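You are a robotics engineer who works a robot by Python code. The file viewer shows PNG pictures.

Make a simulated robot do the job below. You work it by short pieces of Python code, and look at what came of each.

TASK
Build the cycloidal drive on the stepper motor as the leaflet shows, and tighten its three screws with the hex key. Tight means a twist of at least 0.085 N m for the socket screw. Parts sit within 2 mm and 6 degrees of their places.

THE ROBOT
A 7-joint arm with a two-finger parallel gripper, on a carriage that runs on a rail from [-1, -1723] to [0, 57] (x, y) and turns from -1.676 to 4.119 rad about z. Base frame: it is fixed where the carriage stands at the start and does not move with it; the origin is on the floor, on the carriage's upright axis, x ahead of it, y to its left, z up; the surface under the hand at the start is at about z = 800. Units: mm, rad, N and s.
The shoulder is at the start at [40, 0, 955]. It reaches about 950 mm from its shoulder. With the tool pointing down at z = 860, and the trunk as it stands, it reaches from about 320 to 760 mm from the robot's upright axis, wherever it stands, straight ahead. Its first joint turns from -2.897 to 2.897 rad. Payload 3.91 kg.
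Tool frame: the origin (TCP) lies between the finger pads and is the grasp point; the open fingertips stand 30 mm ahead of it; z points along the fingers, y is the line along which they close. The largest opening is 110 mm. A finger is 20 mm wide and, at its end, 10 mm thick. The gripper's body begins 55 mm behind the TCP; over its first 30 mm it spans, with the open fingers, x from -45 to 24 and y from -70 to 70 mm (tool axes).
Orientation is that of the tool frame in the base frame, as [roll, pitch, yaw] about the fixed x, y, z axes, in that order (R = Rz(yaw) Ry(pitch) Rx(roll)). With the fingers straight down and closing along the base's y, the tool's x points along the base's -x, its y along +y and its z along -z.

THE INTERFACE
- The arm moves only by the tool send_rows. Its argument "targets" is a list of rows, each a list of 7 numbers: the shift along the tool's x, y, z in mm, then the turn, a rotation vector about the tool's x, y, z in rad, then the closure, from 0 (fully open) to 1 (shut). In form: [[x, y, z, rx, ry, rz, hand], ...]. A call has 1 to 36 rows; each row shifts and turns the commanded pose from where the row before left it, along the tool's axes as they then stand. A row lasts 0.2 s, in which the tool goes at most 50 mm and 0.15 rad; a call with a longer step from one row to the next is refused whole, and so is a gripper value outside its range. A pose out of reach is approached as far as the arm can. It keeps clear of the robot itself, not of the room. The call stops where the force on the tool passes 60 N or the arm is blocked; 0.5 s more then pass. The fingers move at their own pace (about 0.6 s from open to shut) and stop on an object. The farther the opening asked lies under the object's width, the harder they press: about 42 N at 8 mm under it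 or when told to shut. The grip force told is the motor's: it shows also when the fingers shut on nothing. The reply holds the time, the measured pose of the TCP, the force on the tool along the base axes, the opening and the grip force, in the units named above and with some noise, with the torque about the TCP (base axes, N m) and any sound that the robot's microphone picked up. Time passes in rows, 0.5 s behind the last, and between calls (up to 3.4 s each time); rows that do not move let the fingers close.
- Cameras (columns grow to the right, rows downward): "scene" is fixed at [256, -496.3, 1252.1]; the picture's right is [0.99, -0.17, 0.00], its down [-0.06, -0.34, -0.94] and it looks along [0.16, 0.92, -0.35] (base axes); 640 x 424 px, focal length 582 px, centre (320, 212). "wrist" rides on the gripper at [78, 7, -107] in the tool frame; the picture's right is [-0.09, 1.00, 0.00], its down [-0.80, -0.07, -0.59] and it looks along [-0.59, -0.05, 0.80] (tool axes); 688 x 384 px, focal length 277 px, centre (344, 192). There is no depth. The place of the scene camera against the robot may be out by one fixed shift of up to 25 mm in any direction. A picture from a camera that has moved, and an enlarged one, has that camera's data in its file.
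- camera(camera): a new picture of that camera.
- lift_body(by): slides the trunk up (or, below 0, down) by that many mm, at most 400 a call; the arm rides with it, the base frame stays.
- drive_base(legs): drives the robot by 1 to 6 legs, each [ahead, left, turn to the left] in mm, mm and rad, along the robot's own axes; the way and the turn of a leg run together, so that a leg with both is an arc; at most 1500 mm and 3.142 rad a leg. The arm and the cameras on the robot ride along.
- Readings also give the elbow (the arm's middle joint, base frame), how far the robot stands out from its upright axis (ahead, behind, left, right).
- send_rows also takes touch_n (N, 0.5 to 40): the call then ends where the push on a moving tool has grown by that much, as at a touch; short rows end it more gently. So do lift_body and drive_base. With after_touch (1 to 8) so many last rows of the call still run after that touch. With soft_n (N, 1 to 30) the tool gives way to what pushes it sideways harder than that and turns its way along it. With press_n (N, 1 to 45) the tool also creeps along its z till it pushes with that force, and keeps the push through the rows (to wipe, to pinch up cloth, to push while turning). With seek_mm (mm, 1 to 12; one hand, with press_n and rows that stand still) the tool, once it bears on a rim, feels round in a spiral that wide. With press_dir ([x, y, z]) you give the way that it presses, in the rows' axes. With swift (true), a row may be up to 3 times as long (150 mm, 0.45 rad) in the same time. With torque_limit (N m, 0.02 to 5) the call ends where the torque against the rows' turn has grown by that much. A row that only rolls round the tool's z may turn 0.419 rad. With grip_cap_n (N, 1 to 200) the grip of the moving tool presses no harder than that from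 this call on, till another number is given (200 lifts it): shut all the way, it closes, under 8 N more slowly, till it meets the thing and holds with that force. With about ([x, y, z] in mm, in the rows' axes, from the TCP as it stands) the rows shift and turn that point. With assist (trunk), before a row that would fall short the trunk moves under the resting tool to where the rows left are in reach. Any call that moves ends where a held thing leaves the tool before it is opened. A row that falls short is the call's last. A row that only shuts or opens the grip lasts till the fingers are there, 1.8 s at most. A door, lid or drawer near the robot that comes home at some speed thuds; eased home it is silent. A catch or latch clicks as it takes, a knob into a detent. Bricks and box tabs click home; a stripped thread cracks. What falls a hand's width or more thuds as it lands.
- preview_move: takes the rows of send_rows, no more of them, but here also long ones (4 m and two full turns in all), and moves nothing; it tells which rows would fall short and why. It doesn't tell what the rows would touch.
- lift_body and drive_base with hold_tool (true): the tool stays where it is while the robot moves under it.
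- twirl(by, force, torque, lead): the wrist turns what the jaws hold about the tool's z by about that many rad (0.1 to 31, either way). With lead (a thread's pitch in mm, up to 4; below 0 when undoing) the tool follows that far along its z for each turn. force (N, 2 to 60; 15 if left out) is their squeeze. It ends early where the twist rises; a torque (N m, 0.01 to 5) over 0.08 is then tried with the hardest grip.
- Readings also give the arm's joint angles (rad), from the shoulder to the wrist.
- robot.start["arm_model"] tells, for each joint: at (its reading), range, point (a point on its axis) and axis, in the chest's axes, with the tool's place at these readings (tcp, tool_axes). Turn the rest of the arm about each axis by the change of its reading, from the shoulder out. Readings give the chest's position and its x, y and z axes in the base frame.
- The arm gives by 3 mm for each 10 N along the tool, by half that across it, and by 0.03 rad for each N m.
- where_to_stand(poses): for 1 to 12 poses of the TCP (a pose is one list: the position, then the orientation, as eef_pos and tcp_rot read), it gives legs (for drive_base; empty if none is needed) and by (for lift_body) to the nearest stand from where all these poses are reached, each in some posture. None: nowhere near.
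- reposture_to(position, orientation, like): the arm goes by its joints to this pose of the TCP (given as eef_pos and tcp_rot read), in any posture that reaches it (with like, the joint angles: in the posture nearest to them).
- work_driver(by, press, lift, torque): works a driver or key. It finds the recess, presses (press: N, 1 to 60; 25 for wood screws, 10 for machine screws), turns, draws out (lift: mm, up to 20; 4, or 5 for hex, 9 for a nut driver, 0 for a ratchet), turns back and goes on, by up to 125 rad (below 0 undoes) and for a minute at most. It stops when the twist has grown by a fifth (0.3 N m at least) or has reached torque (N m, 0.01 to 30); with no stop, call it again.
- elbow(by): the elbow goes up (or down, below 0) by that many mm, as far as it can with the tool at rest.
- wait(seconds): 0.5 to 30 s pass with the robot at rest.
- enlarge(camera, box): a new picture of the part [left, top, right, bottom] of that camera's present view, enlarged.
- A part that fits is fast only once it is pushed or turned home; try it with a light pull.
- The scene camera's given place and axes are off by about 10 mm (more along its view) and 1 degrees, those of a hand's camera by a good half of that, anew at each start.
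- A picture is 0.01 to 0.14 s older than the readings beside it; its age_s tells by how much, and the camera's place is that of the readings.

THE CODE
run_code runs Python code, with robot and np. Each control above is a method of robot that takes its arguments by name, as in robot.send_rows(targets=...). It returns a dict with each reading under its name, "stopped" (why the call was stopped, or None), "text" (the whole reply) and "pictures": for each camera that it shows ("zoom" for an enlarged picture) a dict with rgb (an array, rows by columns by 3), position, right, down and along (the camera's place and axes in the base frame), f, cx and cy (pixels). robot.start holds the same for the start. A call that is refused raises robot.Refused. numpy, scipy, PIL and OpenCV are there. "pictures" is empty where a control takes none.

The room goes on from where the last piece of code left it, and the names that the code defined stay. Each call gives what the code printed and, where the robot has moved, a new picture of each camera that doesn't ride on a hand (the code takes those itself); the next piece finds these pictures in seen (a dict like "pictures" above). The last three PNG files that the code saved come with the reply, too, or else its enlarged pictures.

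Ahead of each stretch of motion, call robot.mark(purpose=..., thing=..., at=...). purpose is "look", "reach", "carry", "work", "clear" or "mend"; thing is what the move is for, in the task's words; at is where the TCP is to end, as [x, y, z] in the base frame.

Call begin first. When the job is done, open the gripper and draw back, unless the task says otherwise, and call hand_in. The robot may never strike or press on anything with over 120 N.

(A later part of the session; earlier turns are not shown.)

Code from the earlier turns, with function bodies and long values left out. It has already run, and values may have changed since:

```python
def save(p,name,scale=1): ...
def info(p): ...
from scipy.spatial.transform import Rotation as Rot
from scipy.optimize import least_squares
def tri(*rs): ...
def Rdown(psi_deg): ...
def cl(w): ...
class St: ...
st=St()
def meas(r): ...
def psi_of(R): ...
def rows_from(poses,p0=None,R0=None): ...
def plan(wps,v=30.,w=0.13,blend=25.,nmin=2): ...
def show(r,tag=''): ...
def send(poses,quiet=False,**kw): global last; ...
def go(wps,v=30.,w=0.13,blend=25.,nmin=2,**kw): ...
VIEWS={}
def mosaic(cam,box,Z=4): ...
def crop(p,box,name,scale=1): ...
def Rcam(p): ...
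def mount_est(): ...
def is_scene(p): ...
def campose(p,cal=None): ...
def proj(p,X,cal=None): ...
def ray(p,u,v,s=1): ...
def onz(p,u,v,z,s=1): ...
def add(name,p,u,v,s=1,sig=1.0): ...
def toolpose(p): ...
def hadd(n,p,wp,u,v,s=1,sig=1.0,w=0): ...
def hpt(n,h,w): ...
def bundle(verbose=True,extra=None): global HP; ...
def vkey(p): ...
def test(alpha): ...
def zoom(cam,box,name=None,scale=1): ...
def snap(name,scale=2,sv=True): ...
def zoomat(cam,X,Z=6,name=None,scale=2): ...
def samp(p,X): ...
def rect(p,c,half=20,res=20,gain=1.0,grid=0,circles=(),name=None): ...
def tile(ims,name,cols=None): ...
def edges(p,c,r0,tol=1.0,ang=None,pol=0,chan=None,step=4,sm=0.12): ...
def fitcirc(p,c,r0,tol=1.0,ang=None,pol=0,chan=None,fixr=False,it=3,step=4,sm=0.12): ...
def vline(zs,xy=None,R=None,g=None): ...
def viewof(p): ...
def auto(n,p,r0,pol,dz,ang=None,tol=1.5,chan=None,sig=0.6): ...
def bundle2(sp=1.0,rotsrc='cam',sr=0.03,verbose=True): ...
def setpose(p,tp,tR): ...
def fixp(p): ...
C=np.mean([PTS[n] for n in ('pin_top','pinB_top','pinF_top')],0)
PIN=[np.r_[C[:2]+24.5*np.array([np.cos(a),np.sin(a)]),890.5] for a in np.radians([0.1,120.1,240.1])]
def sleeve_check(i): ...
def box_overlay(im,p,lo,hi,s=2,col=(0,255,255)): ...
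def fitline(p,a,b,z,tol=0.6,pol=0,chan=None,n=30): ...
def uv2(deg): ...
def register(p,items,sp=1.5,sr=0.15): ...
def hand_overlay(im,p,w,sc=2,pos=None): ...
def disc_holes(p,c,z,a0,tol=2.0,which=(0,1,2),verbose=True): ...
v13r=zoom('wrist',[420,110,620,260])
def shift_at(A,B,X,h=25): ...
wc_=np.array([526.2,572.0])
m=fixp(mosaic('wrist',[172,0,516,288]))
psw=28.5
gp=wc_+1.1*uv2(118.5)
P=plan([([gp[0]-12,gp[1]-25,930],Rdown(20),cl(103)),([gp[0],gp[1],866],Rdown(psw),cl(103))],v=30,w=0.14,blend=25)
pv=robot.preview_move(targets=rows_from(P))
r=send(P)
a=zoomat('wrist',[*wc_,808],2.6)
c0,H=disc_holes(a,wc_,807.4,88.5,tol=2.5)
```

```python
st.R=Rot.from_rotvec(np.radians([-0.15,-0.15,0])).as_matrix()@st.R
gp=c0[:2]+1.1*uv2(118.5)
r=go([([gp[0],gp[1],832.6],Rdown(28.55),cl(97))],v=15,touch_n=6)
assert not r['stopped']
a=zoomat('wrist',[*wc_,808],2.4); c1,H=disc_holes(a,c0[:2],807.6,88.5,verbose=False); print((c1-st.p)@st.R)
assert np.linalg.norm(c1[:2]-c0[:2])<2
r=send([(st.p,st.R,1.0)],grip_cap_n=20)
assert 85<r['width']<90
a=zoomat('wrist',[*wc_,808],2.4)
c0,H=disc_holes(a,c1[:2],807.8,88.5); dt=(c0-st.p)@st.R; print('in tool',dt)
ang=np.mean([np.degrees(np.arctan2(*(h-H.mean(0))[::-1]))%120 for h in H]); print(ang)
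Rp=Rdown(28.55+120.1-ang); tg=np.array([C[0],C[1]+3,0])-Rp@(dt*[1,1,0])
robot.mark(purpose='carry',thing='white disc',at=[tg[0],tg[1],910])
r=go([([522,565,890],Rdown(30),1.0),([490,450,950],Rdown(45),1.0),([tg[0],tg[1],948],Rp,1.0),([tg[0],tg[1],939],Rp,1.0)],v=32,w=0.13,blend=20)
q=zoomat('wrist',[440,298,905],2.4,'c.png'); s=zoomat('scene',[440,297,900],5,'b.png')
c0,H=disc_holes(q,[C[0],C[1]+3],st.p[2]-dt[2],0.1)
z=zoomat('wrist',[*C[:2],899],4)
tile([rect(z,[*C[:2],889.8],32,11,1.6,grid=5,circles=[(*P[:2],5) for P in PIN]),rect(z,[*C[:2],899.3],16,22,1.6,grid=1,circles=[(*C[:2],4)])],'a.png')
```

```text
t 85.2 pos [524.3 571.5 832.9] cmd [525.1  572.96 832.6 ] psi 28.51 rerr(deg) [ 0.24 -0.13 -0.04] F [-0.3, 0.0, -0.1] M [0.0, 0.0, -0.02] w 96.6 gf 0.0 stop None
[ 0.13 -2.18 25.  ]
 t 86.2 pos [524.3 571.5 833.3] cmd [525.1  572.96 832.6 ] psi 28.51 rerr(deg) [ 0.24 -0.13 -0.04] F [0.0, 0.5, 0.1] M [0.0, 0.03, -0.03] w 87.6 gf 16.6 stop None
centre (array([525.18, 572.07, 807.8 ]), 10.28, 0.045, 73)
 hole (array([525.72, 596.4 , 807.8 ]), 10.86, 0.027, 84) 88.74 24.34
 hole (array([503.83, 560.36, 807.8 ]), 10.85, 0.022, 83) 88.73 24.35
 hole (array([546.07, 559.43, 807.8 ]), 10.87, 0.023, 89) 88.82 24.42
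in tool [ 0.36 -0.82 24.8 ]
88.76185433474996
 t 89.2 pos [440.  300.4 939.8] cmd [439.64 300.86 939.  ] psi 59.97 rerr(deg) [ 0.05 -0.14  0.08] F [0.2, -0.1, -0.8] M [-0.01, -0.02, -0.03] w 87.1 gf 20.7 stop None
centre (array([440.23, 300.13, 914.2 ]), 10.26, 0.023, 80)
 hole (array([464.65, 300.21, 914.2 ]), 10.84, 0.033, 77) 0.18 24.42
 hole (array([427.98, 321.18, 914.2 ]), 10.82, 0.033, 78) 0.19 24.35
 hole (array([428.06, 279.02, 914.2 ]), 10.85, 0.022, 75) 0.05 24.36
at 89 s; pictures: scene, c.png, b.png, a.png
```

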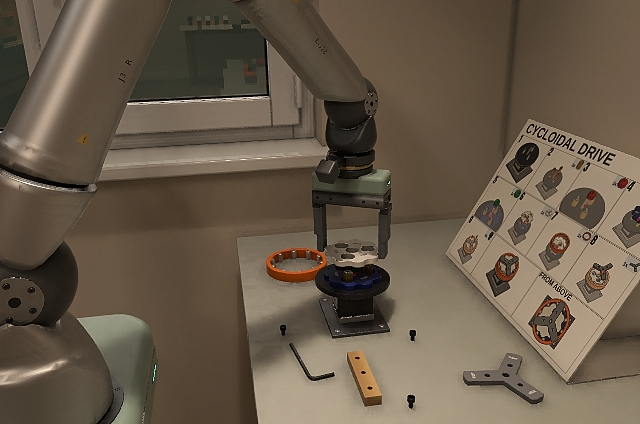

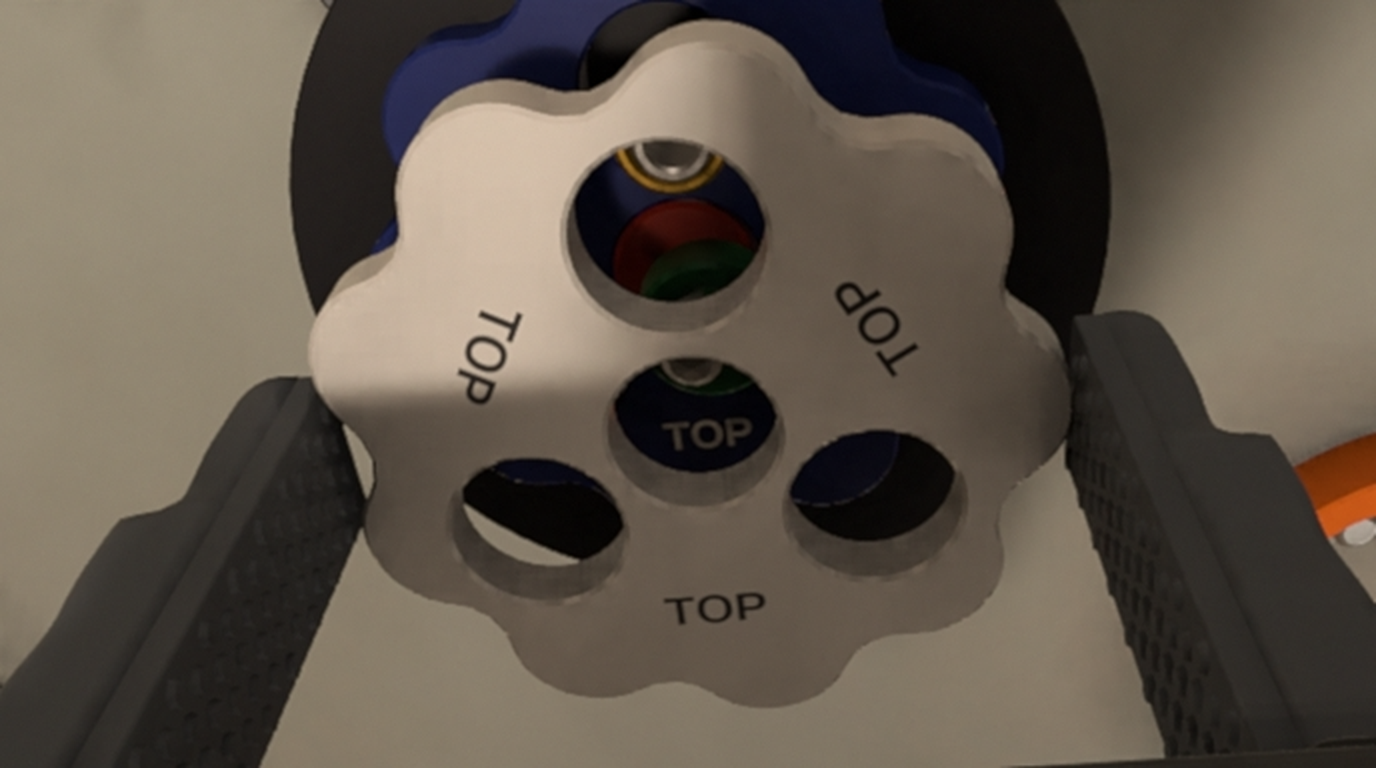

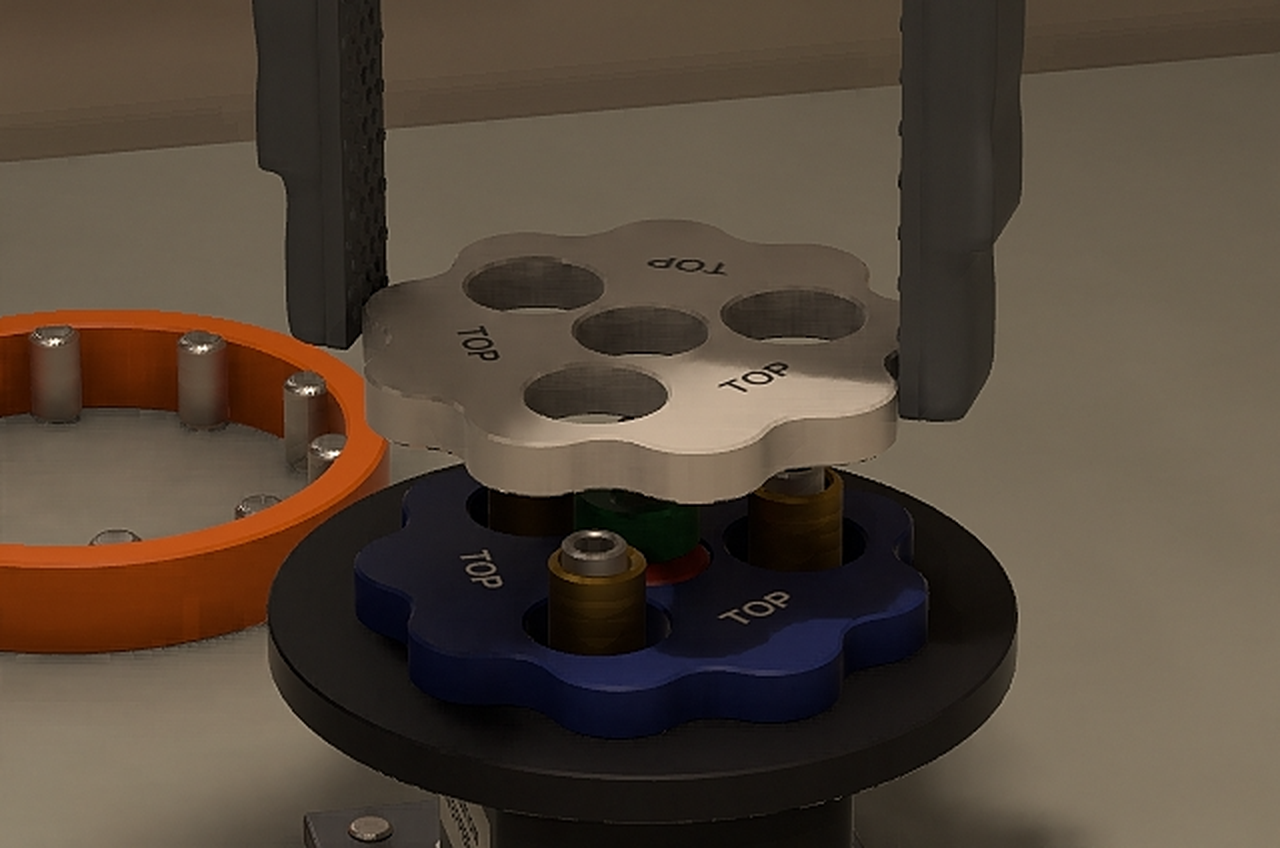

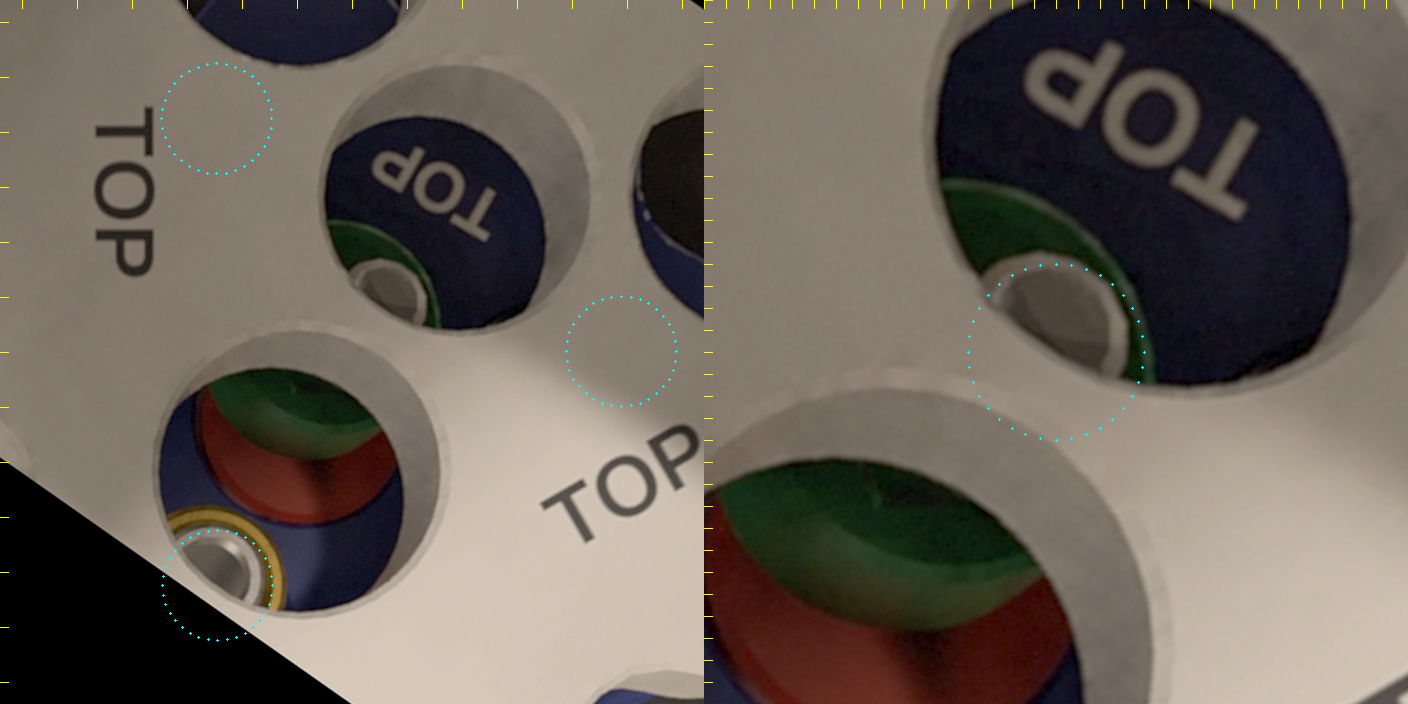

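```python
it=[]
z=zoomat('wrist',PIN[2],6); f_=fitcirc(z,PIN[2]-[0,0,.7]+[-.3,.3,0],3.2,0.7,(-30,140),1,fixr=True); print(f_[0]-PIN[2],f_[1:]); it.append((PIN[2]-[0,0,.7],f_[0]))
z=zoomat('wrist',[*C[:2],899],6); f_=fitcirc(z,[C[0]-.4,C[1]+.5,899.3],4,0.7,(-10,130),-1,fixr=True); print(f_[0]-C,f_[1:]); it.append((np.array([*C[:2],899.3]),f_[0]))
m=fixp(mosaic('wrist',[172,0,516,288]))
E=np.vstack([edges(m,[*C[:2],869.5],58.7,2,an,1)[0] for an in ((140,190),(275,335))]); xx=least_squares(lambda x:np.linalg.norm(E-x[:2],axis=1)-x[2],[*C[:2],58.7],loss='cauchy',f_scale=.1); print('plate',xx.x[:2]-C[:2],xx.x[2],np.median(abs(xx.fun)))
print('scene',onz(s,640,329,st.p[2]-25.0,2), tri(ray(s,640,329,2),ray(q,*proj(q,c0+[0,0,.5]))))
```

```text
[-0.16  0.66 -0.7 ] (3.2, 0.029, 33)
[-0.79  0.45  8.72] (4.0, 0.029, 35)
plate [-1.1   0.21] 58.54292010461613 0.021966668986031834
scene [441.15 301.68 914.  ] (array([440.55, 300.2 , 914.58]), [0.26, 0.26])
at 89 s; pictures: 413_zoom.png, 414_zoom.png, 415_zoom.png
```

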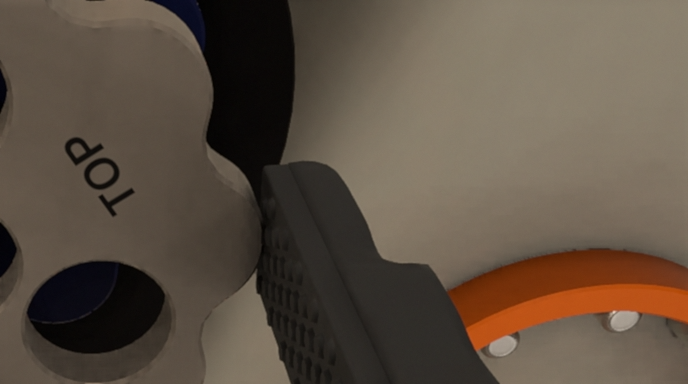

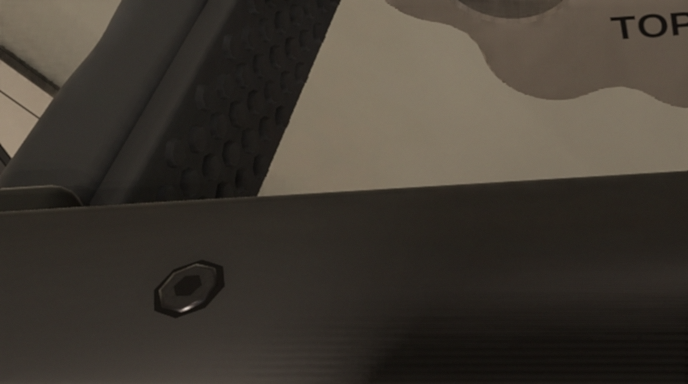

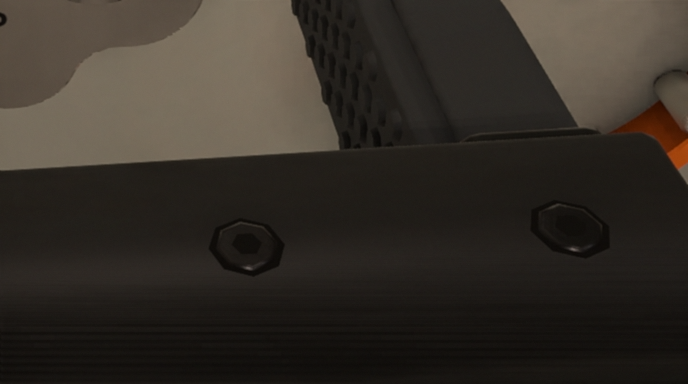

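```python
r=send(vline([935,930,926,923,921,919,917,914.5,912.5,911.2,910.3],xy=st.p[:2]+[-0.8,0.3]),touch_n=7)
q=zoomat('wrist',[440,298,886],2.2,'c.png'); s=zoomat('scene',[440,297,885],5,'b.png')
rgc=np.array([379.5,493.5])
tile([rect(v13r,[*rgc,818],64,6,1.3,grid=10),rect(VIEWS['v12']['m'],[*rgc,818],64,6,1.3,grid=10)],'a.png')
```

```text
t 91.6 pos [439.8 300.  912. ] cmd [438.84 301.16 910.3 ] psi 59.91 rerr(deg) [ 0.05 -0.26  0.02] F [0.9, 0.2, 3.6] M [0.01, 0.11, 0.01] w 87.1 gf 20.5 stop None
at 92 s; pictures: scene, c.png, b.png, a.png
```

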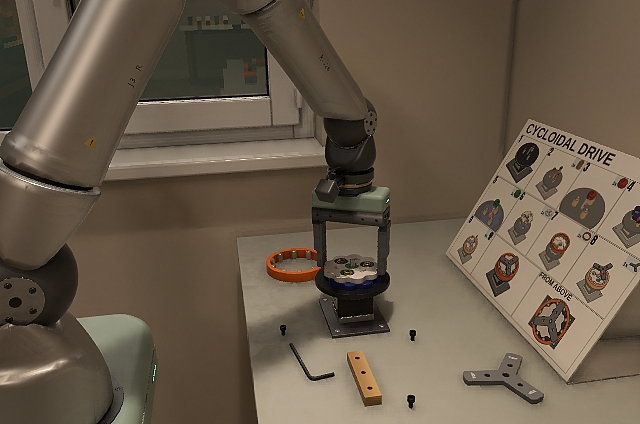

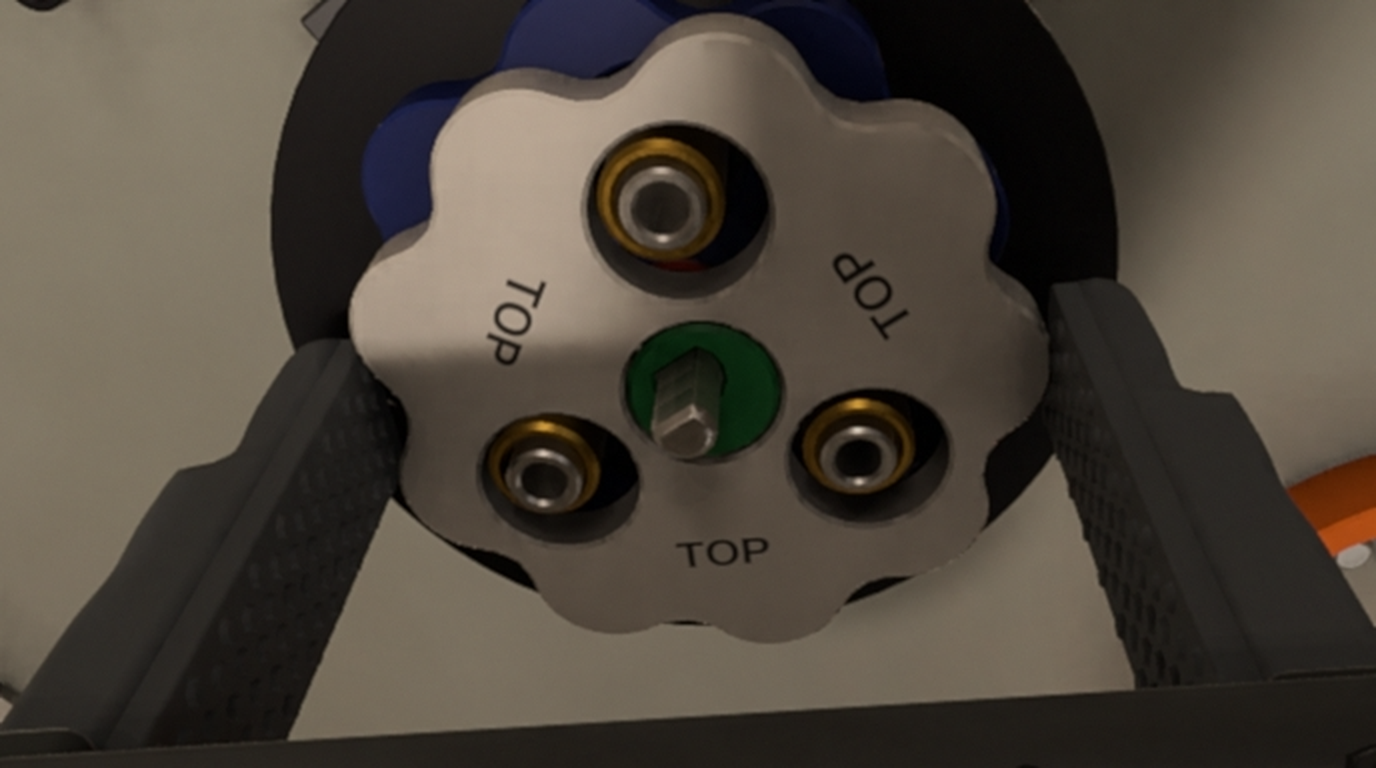

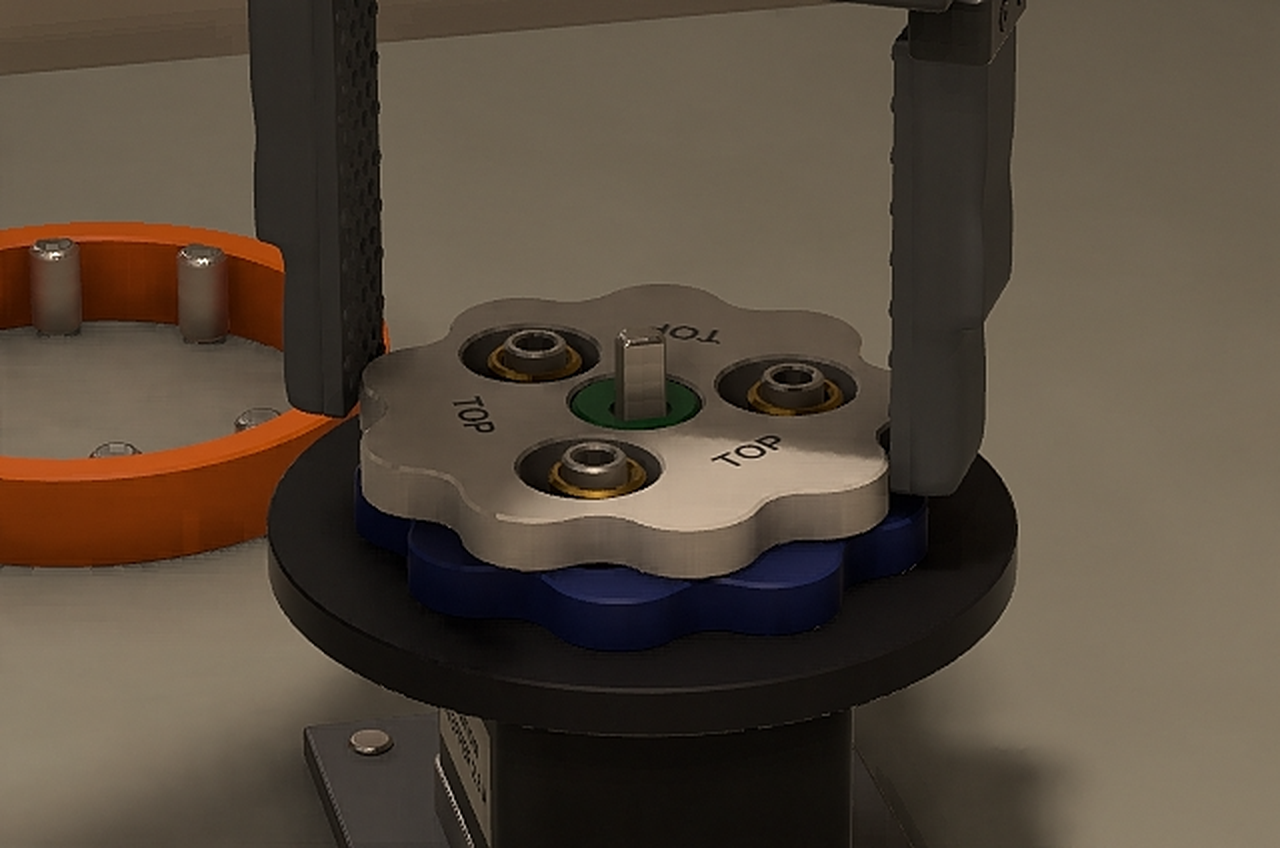

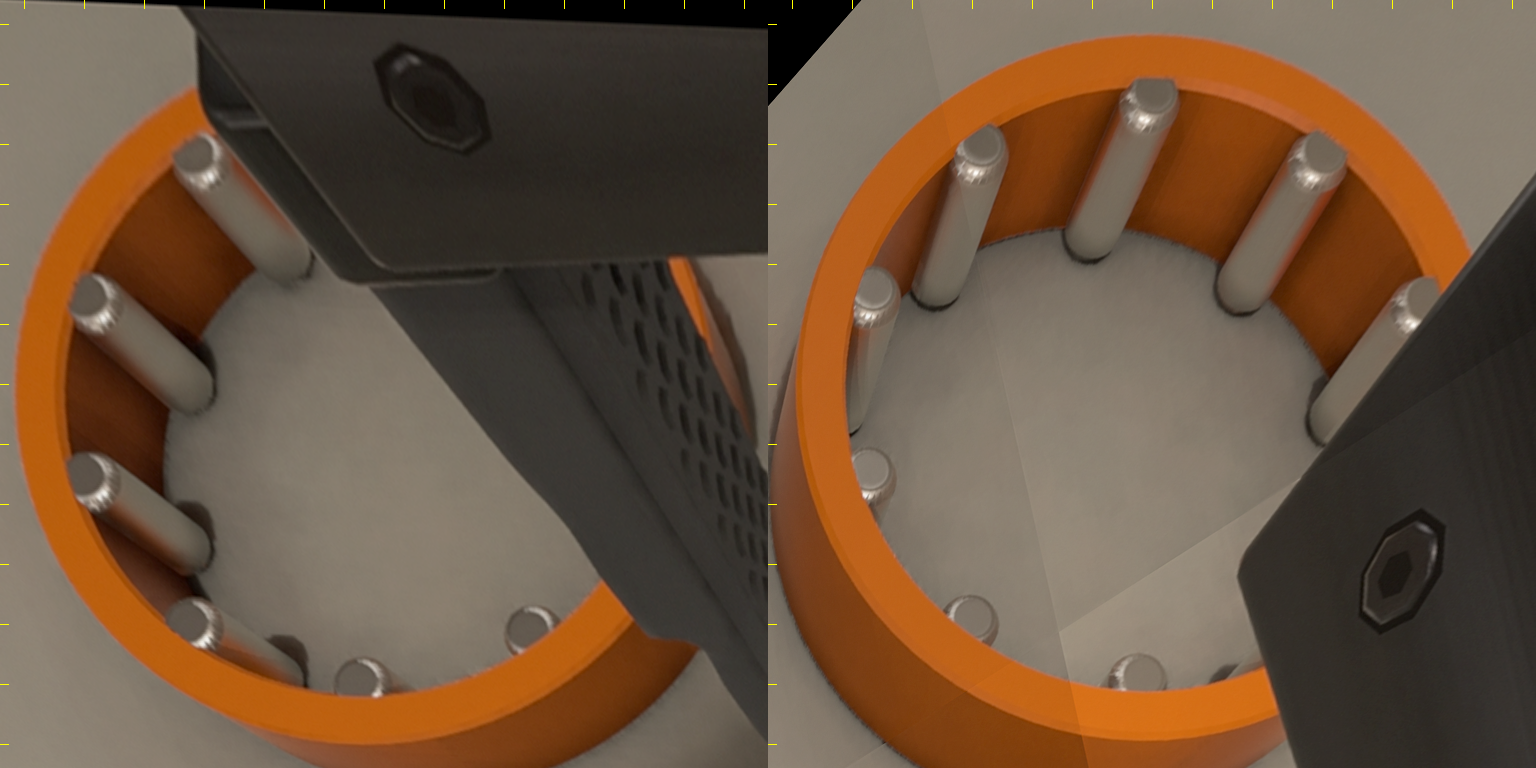

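```python
robot.mark(purpose='clear',thing='white disc',at=[st.p[0],st.p[1],945])
r=send([(st.p,st.R,cl(98))],grip_cap_n=200); assert r['width']>94
rgc=np.array([377.,492.5]); gp=rgc+51.4*uv2(160.3)
robot.mark(purpose='reach',thing='orange ring',at=[gp[0],gp[1],842])
r=go([([st.p[0],st.p[1]+2,948],Rdown(60),cl(98)),([365,440,930],Rdown(67),cl(30)),([gp[0],gp[1],885],Rdown(70.3),cl(30)),([gp[0],gp[1],868],Rdown(70.3),cl(30))],v=32,blend=18)
p=snap('v16'); m=VIEWS['v16']['m']=fixp(mosaic('wrist',[86,0,430,288])); s=zoomat('scene',[*rgc,815],5,'b.png')
rect(m,[*rgc,818],66,7,1.3,grid=10,name='a.png');
```

```text
t 92.2 pos [438.  300.7 911.7] cmd [438.84 301.16 910.3 ] psi 59.91 rerr(deg) [ 0.05 -0.14  0.02] F [0.3, -0.4, 1.0] M [0.01, 0.0, -0.03] w 98.4 gf 0.1 stop None
 t 94.8 pos [329.3 509.3 867.3] cmd [328.61 509.83 868.  ] psi 70.16 rerr(deg) [ 0.18 -0.34 -0.14] F [-0.5, 0.0, 0.2] M [0.0, -0.03, 0.01] w 29.6 gf 0.1 stop None
at 95 s; pictures: scene, w.png, b.png, a.png
```

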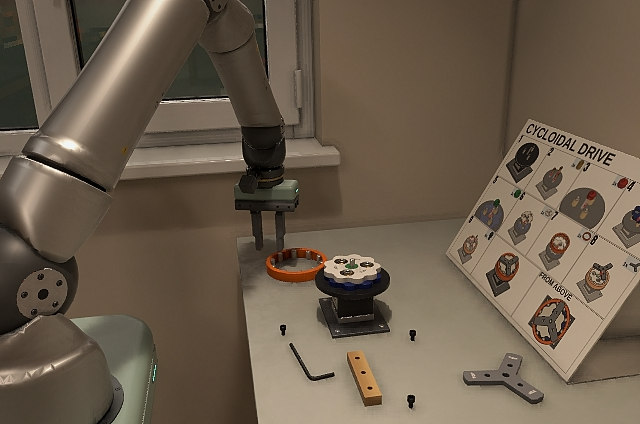

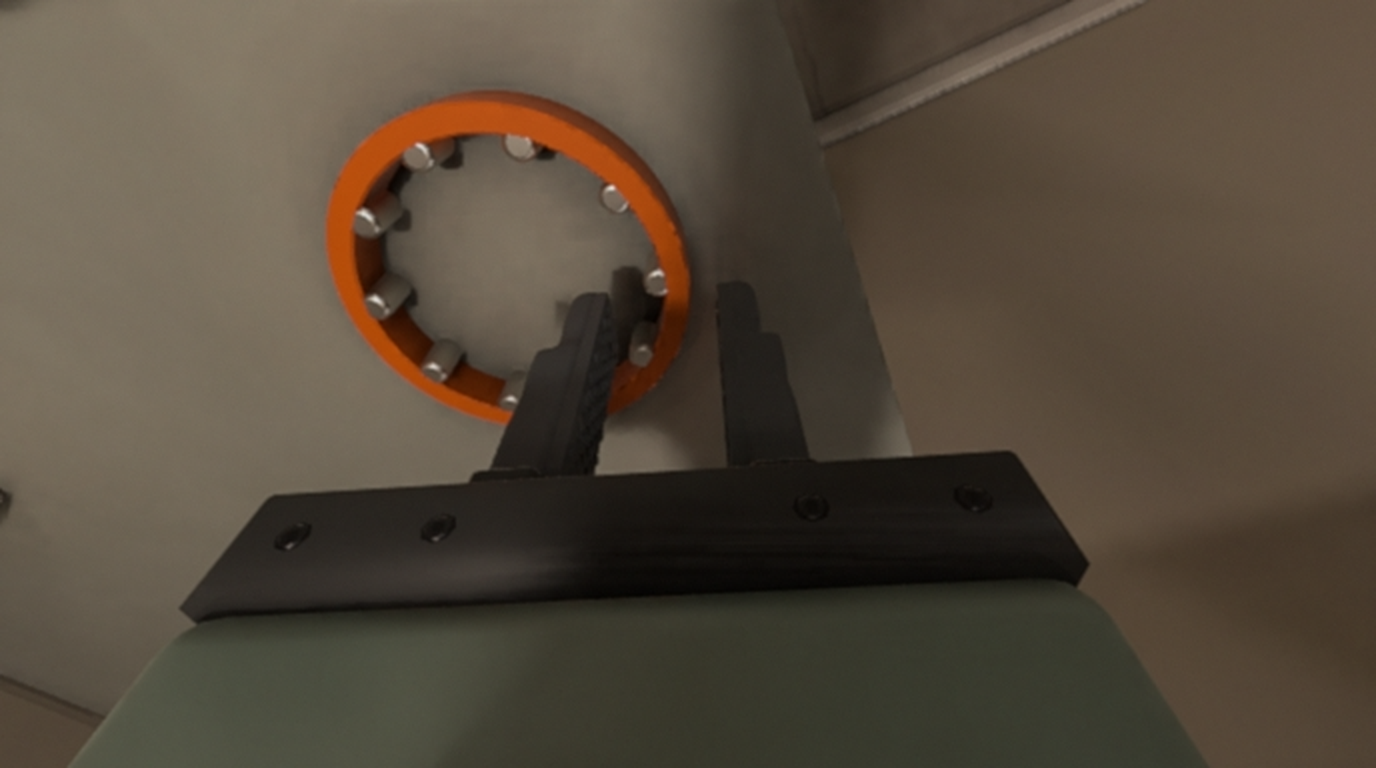

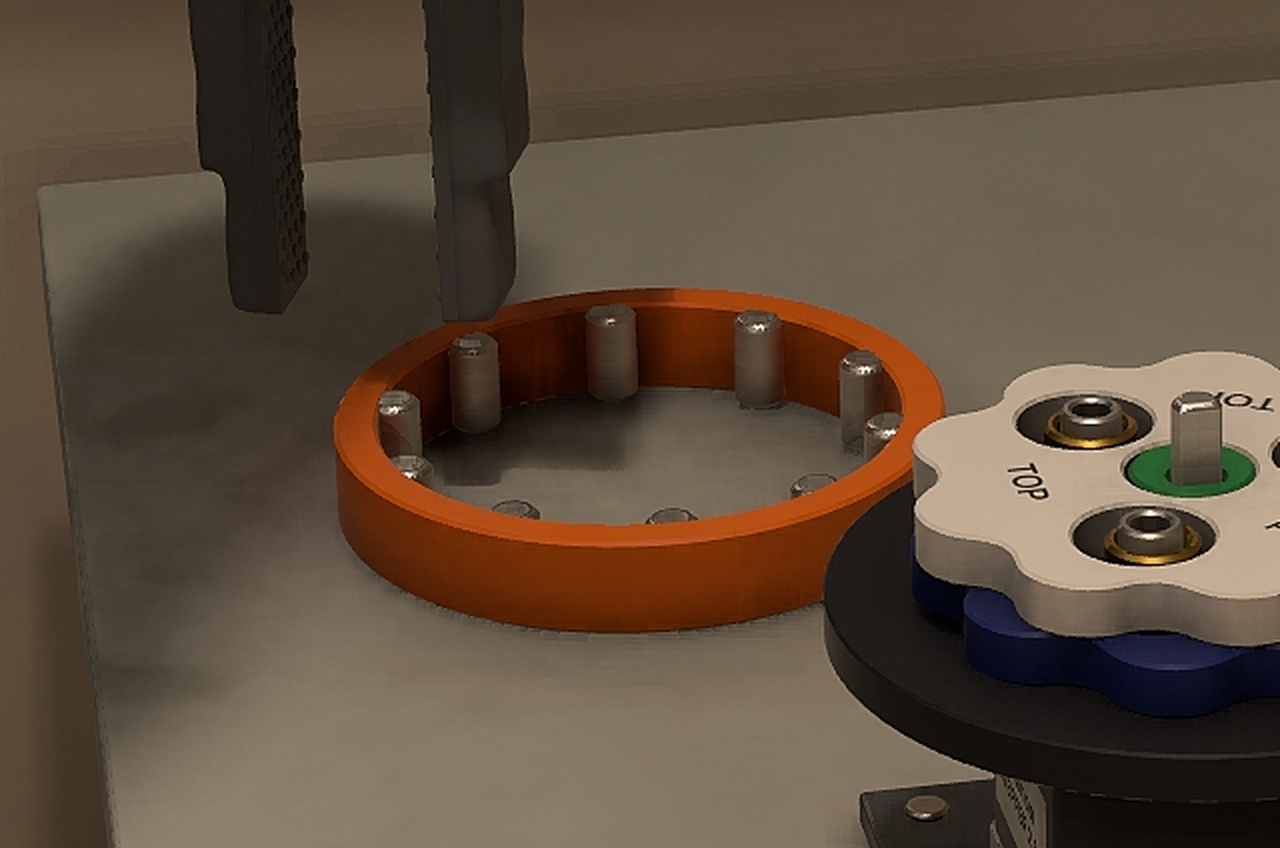

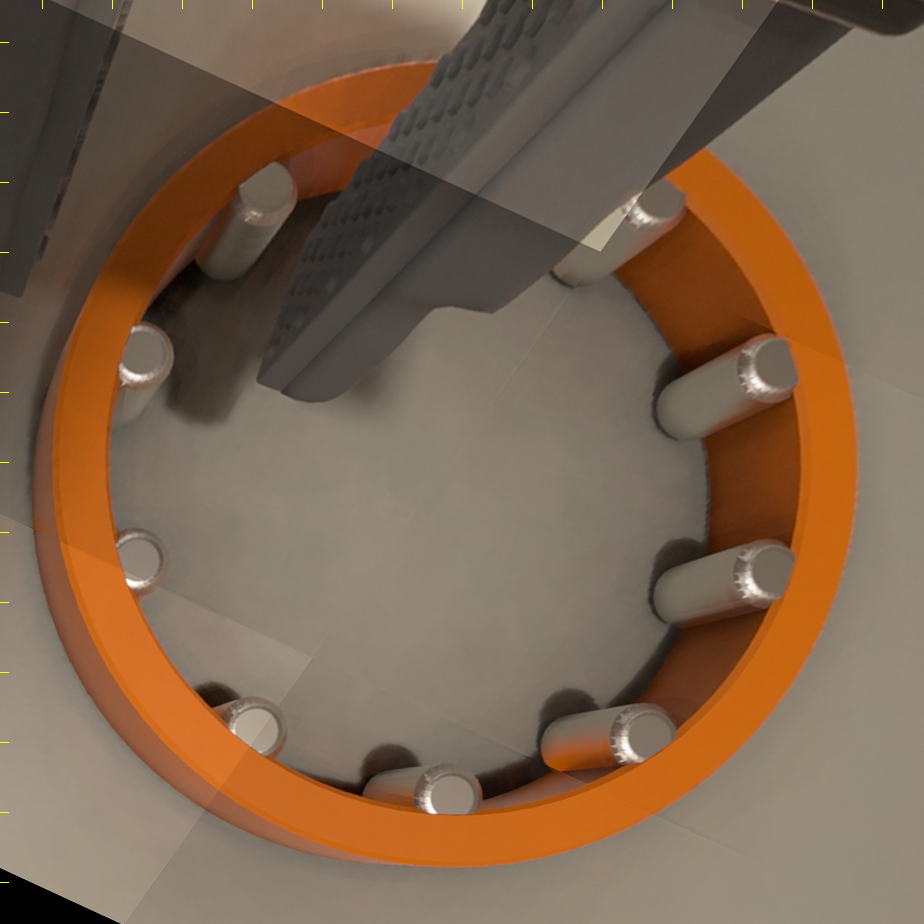

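```python
OR=(1,0,-1)
rz=zoomat('wrist',[376,492,817],2.2)
for zt in (817,818):
    print(zt,'outer top',fitcirc(rz,[376,492.3,zt-.6],57.7,2,(-100,40),-1,OR),'scene',fitcirc(s,[376.5,492.3,zt-.6],57.7,3,(10,170),-1,OR))
print('inner bottom',fitcirc(rz,[376,492.3,800.3],50,2.5,(-12,12),0,OR,fixr=True,step=1))
print('scene bottom',fitcirc(s,[376.5,492.3,800.5],58,4,(200,290),-1,OR,fixr=True))
def ring_pins(p,c,z,a0,R=48.0,tol=1.5,ks=range(10),verbose=True):
    out={}
    for k in ks:
        a=a0+36*k; f_=fitcirc(p,[*(np.array(c[:2])+R*uv2(a)),z],3.0,tol,None,0,step=6)
        d=f_[0][:2]-np.array(c[:2])
        if verbose: print(k,a%360,f_,round(np.linalg.norm(d),2),round(np.degrees(np.arctan2(d[1],d[0]))%36,2))
        out[k]=f_
    return out
o=ring_pins(rz,[376,492.3],817,88.3)
rect(rz,[376,492.3,817],62,10,1.3,grid=10,name='a.png',circles=[(*v[0][:2],3) for v in o.values()]);
```

```text
817 outer top (array([376.71, 492.73, 816.4 ]), 58.19, 0.059, 29) scene (array([377.56, 496.23, 816.4 ]), 57.85, 0.069, 33)
818 outer top (array([376.07, 492.52, 817.4 ]), 57.98, 0.052, 32) scene (array([377.3 , 494.12, 817.4 ]), 57.75, 0.076, 32)
inner bottom (array([376.19, 492.45, 800.3 ]), 50.0, 0.092, 17)
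scene bottom (array([377.28, 491.9 , 800.5 ]), 58.0, 0.168, 10)
0 88.3 (array([378.18, 540.55, 817.  ]), 2.84, 0.097, 31) 48.3 15.41
1 124.3 (array([350.33, 531.74, 817.  ]), 3.59, 0.073, 27) 47.06 15.06
2 160.3 (array([331.47, 508.5 , 817.  ]), 3.1, 0.021, 43) 47.39 16.01
3 196.3 (array([330.76, 479.16, 817.  ]), 3.47, 0.035, 39) 47.11 16.19
4 232.3 (array([347.3 , 455.07, 817.  ]), 3.08, 0.118, 25) 47.01 16.38
5 268.3 (array([375.7 , 445.21, 817.  ]), 3.14, 0.098, 26) 47.09 17.63
6 304.3 (array([404.52, 453.27, 817.  ]), 3.09, 0.042, 38) 48.34 18.16
7 340.3 (array([422.1, 477.2, 817. ]), 3.08, 0.058, 35) 48.51 17.86
8 16.30000000000001 (array([422.19, 506.07, 817.  ]), 3.39, 0.079, 35) 48.2 16.6
9 52.30000000000001 (array([406.3 , 530.14, 817.  ]), 3.01, 0.077, 35) 48.48 15.32
at 95 s; pictures: a.png
```

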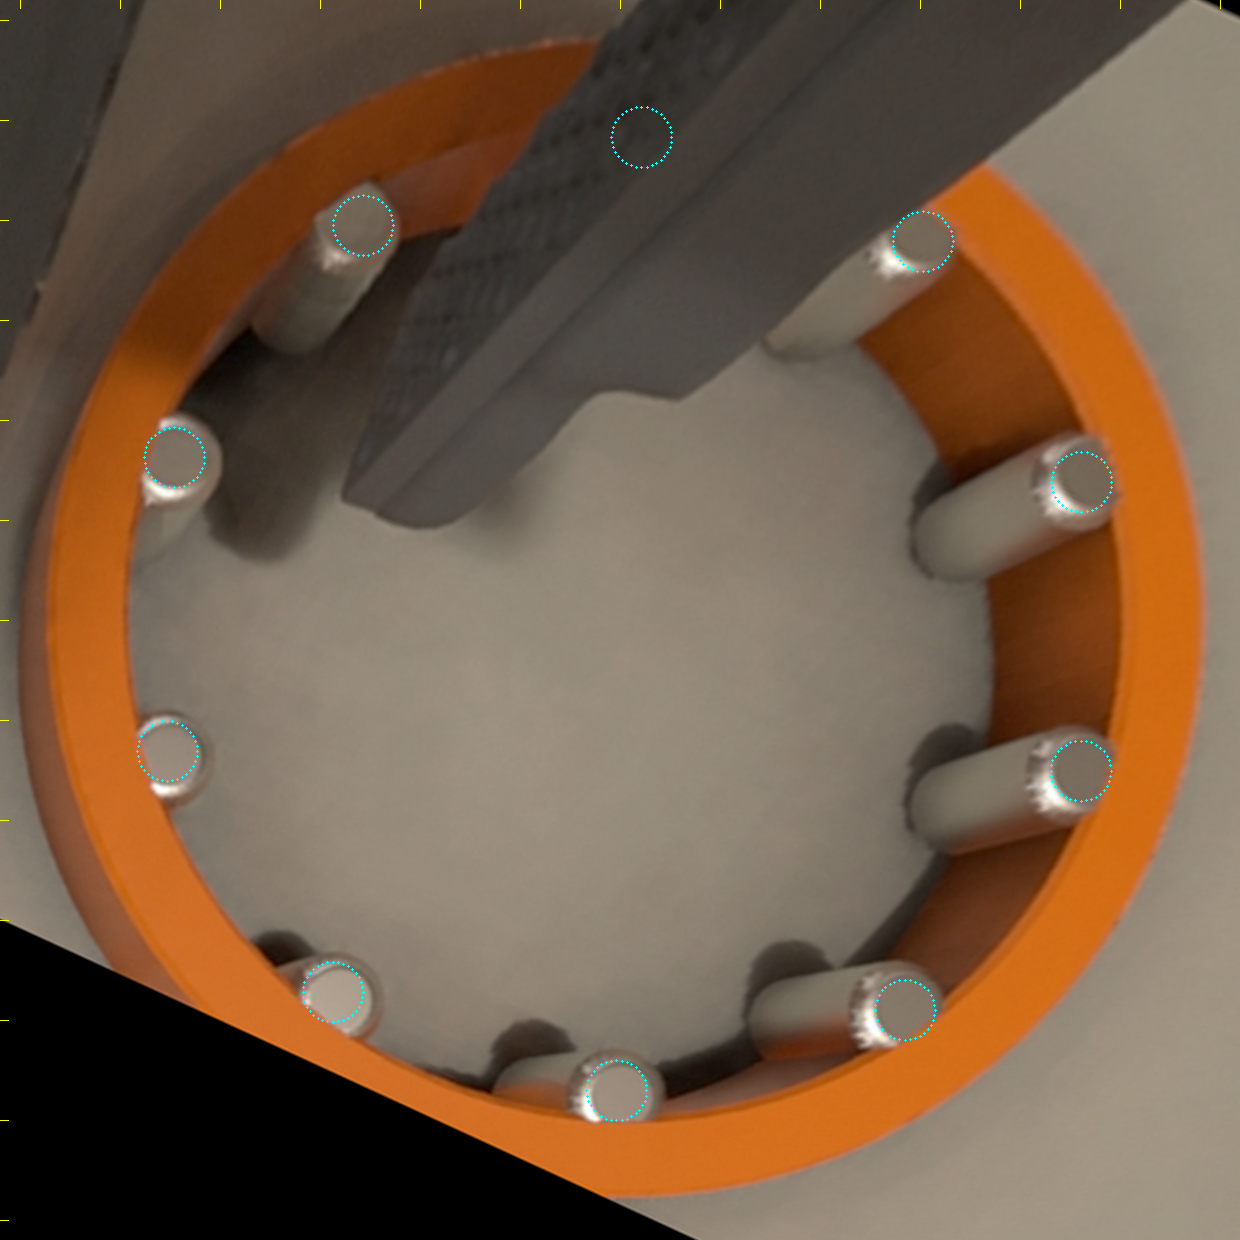

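```python
gp=np.array([376.1,492.5])+50.5*uv2(160.5)
r=go([([gp[0],gp[1],841.5],Rdown(70.5),cl(26))],v=14,touch_n=6)
assert not r['stopped']
F0=np.array(r['ft_force'])
r=send([(st.p,st.R,1.0)],grip_cap_n=40)
r=send([(st.p,st.R,1.0)]*1,quiet=True) if r['grasp_force']<30 else r
print(r['width'],r['grasp_force'])
rz0=zoomat('wrist',[376,492,817],1.8); s0=zoomat('scene',[376,492,825],5); p_grip=st.p.copy()
robot.mark(purpose='carry',thing='orange ring',at=[392.2,312.7,917])
r=go([([st.p[0],st.p[1],875],st.R,1.0)],v=14); print(r['text'])
rz1=zoomat('wrist',[376,492,850],1.8); s1=zoomat('scene',[376,492,845],5,'b.png')
tile([rz0['rgb'],rz1['rgb']],'a.png')
```

```text
t 96.3 pos [328.8 507.2 841.6] cmd [328.5  509.36 841.5 ] psi 70.45 rerr(deg) [ 0.04 -0.23 -0.05] F [-0.2, 0.1, -0.5] M [0.01, 0.0, 0.0] w 26.4 gf 0.2 stop None
 t 96.9 pos [328.6 507.3 841.7] cmd [328.5  509.36 841.5 ] psi 70.45 rerr(deg) [ 0.02 -0.29 -0.05] F [0.7, 0.0, -0.7] M [-0.06, 0.01, 0.02] w 13.8 gf 41.8 stop None
13.8 41.8
 t 98.1 pos [327.6 507.9 875.1] cmd [328.5  509.36 875.  ] psi 70.45 rerr(deg) [ 0.08 -0.12 -0.05] F [0.7, -0.4, -1.1] M [0.01, 0.07, 0.0] w 13.8 gf 42.3 stop None
time: 98.1
eef_pos: [327.6, 507.9, 875.1]
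tcp_rot: [-3.14, 0.002, -1.912]
ft_force: [0.7, -0.4, -1.1]
moment: [0.01, 0.07, 0.0]
width: 13.8
grasp_force: 42.3
joint angles: [-0.733, 0.66, 0.363, 1.733, -0.309, 0.803, 0.012]
elbow: [226.0, 242.5, 1304.7]
joints allow a turn about the tool's z of: [4.014, -3.491]
trunk travel left (down, up): [-471.0, 119.0]
robot x, y, heading: [2.1, 57.4, 0.002]
stands out: [389.0, 209.0, 506.0, 1991.0]
chest position: [0.2, 58.5, 1025.2]
chest axes: [[1.0, 0.0, 0.0], [0.0, 1.0, 0.0], [0.0, 0.0, 1.0]]
stops so far: 1, the hardest at 67 N
at 98 s; pictures: scene, b.png, a.png
```

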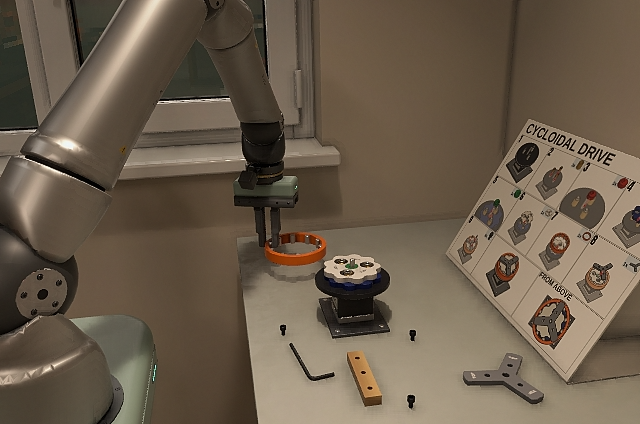

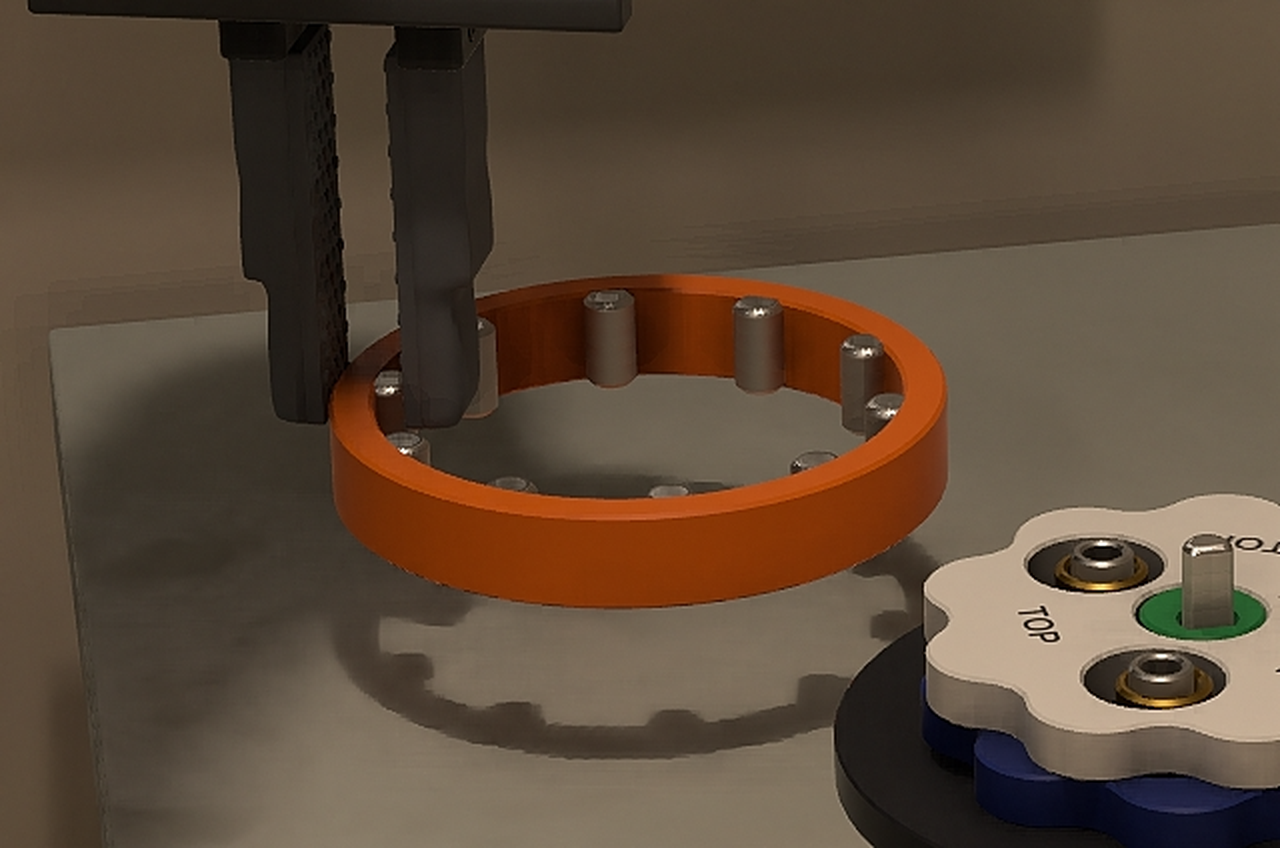

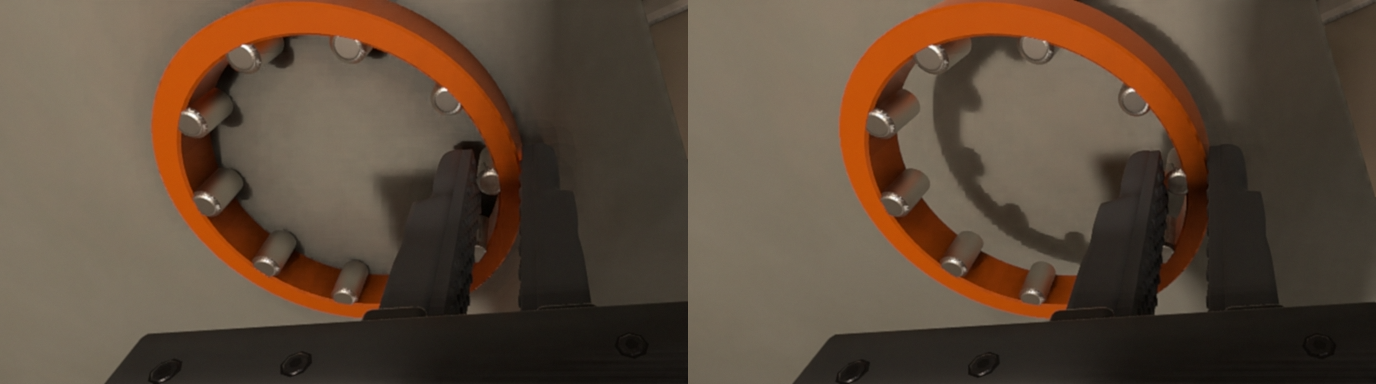

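```python
def ring_pose(p,c,z,a0,ks,ang,verbose=True):
    """fit centre, height, tilt and pin angle of the ring from one wrist picture"""
    o,_=campose(p)
    E,sg=edges(p,[c[0],c[1],z-.6],58,1.6,ang,-1,OR,step=2); E=np.c_[E,np.full(len(E),z-.6)]
    Pn={k:fitcirc(p,[*(np.array(c[:2])+47.6*uv2(a0+36*k)),z],3.05,1.0,None,0,step=6) for k in ks}
    Pn={k:v for k,v in Pn.items() if v[3]>=28 and abs(v[1]-3.08)<0.3}
    def toplane(X,cen,R,dz):
        n=R[:,2]; d=X-o; t=((cen+dz*n-o)@n)/(d@n); return (o+d*t[:,None]-cen)@R
    def f(x):
        R=Rot.from_rotvec([x[3],x[4],0]).as_matrix(); cen=x[:3]
        a=np.linalg.norm(toplane(E,cen,R,-.6)[:,:2],axis=1)-RO
        Q=toplane(np.array([v[0] for v in Pn.values()]),cen,R,0)[:,:2]-np.array([RP*uv2(x[5]+36*k) for k in Pn])
        return np.r_[a,2*Q.ravel()]
    sol=least_squares(f,[c[0],c[1],z,0,0,a0],loss='cauchy',f_scale=0.15,x_scale=[1,1,1,.02,.02,1]); x=sol.x
    if verbose: print('ring',x[:3],'tilt',np.degrees(x[3:5]),'ang',round(x[5],2),'pins',list(Pn),'res',np.round(np.median(abs(sol.fun[:len(E)])),3),np.round(np.median(abs(sol.fun[len(E):]))/2,3))
    return x
RO,RP=57.95,47.55
x=ring_pose(rz,[376.1,492.5],818,88.5,[2,3,4,5,6,7,8,9],(-100,40))
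x0=ring_pose(rz0,[376.1,492.5],818,88.5,[3,4,5,6,7,8,9,0],(-80,60))
x1=ring_pose(rz1,[376.1,492.5],851.5,88.5,[3,4,5,6,7,8,9,0],(-80,60))
```

```text
ring [379.53 492.51 814.8 ] tilt [1.36 0.71] ang 90.12 pins [6, 7, 8, 9] res 0.048 0.107
ring [376.28 492.94 816.94] tilt [0.3 0. ] ang 89.04 pins [3, 4, 5, 6, 7, 9] res 0.054 0.255
ring [376.97 492.83 849.76] tilt [0.7  0.04] ang 88.55 pins [3, 4, 5, 9, 0] res 0.086 0.129
at 98 s; pictures: none, as the robot has not moved
```

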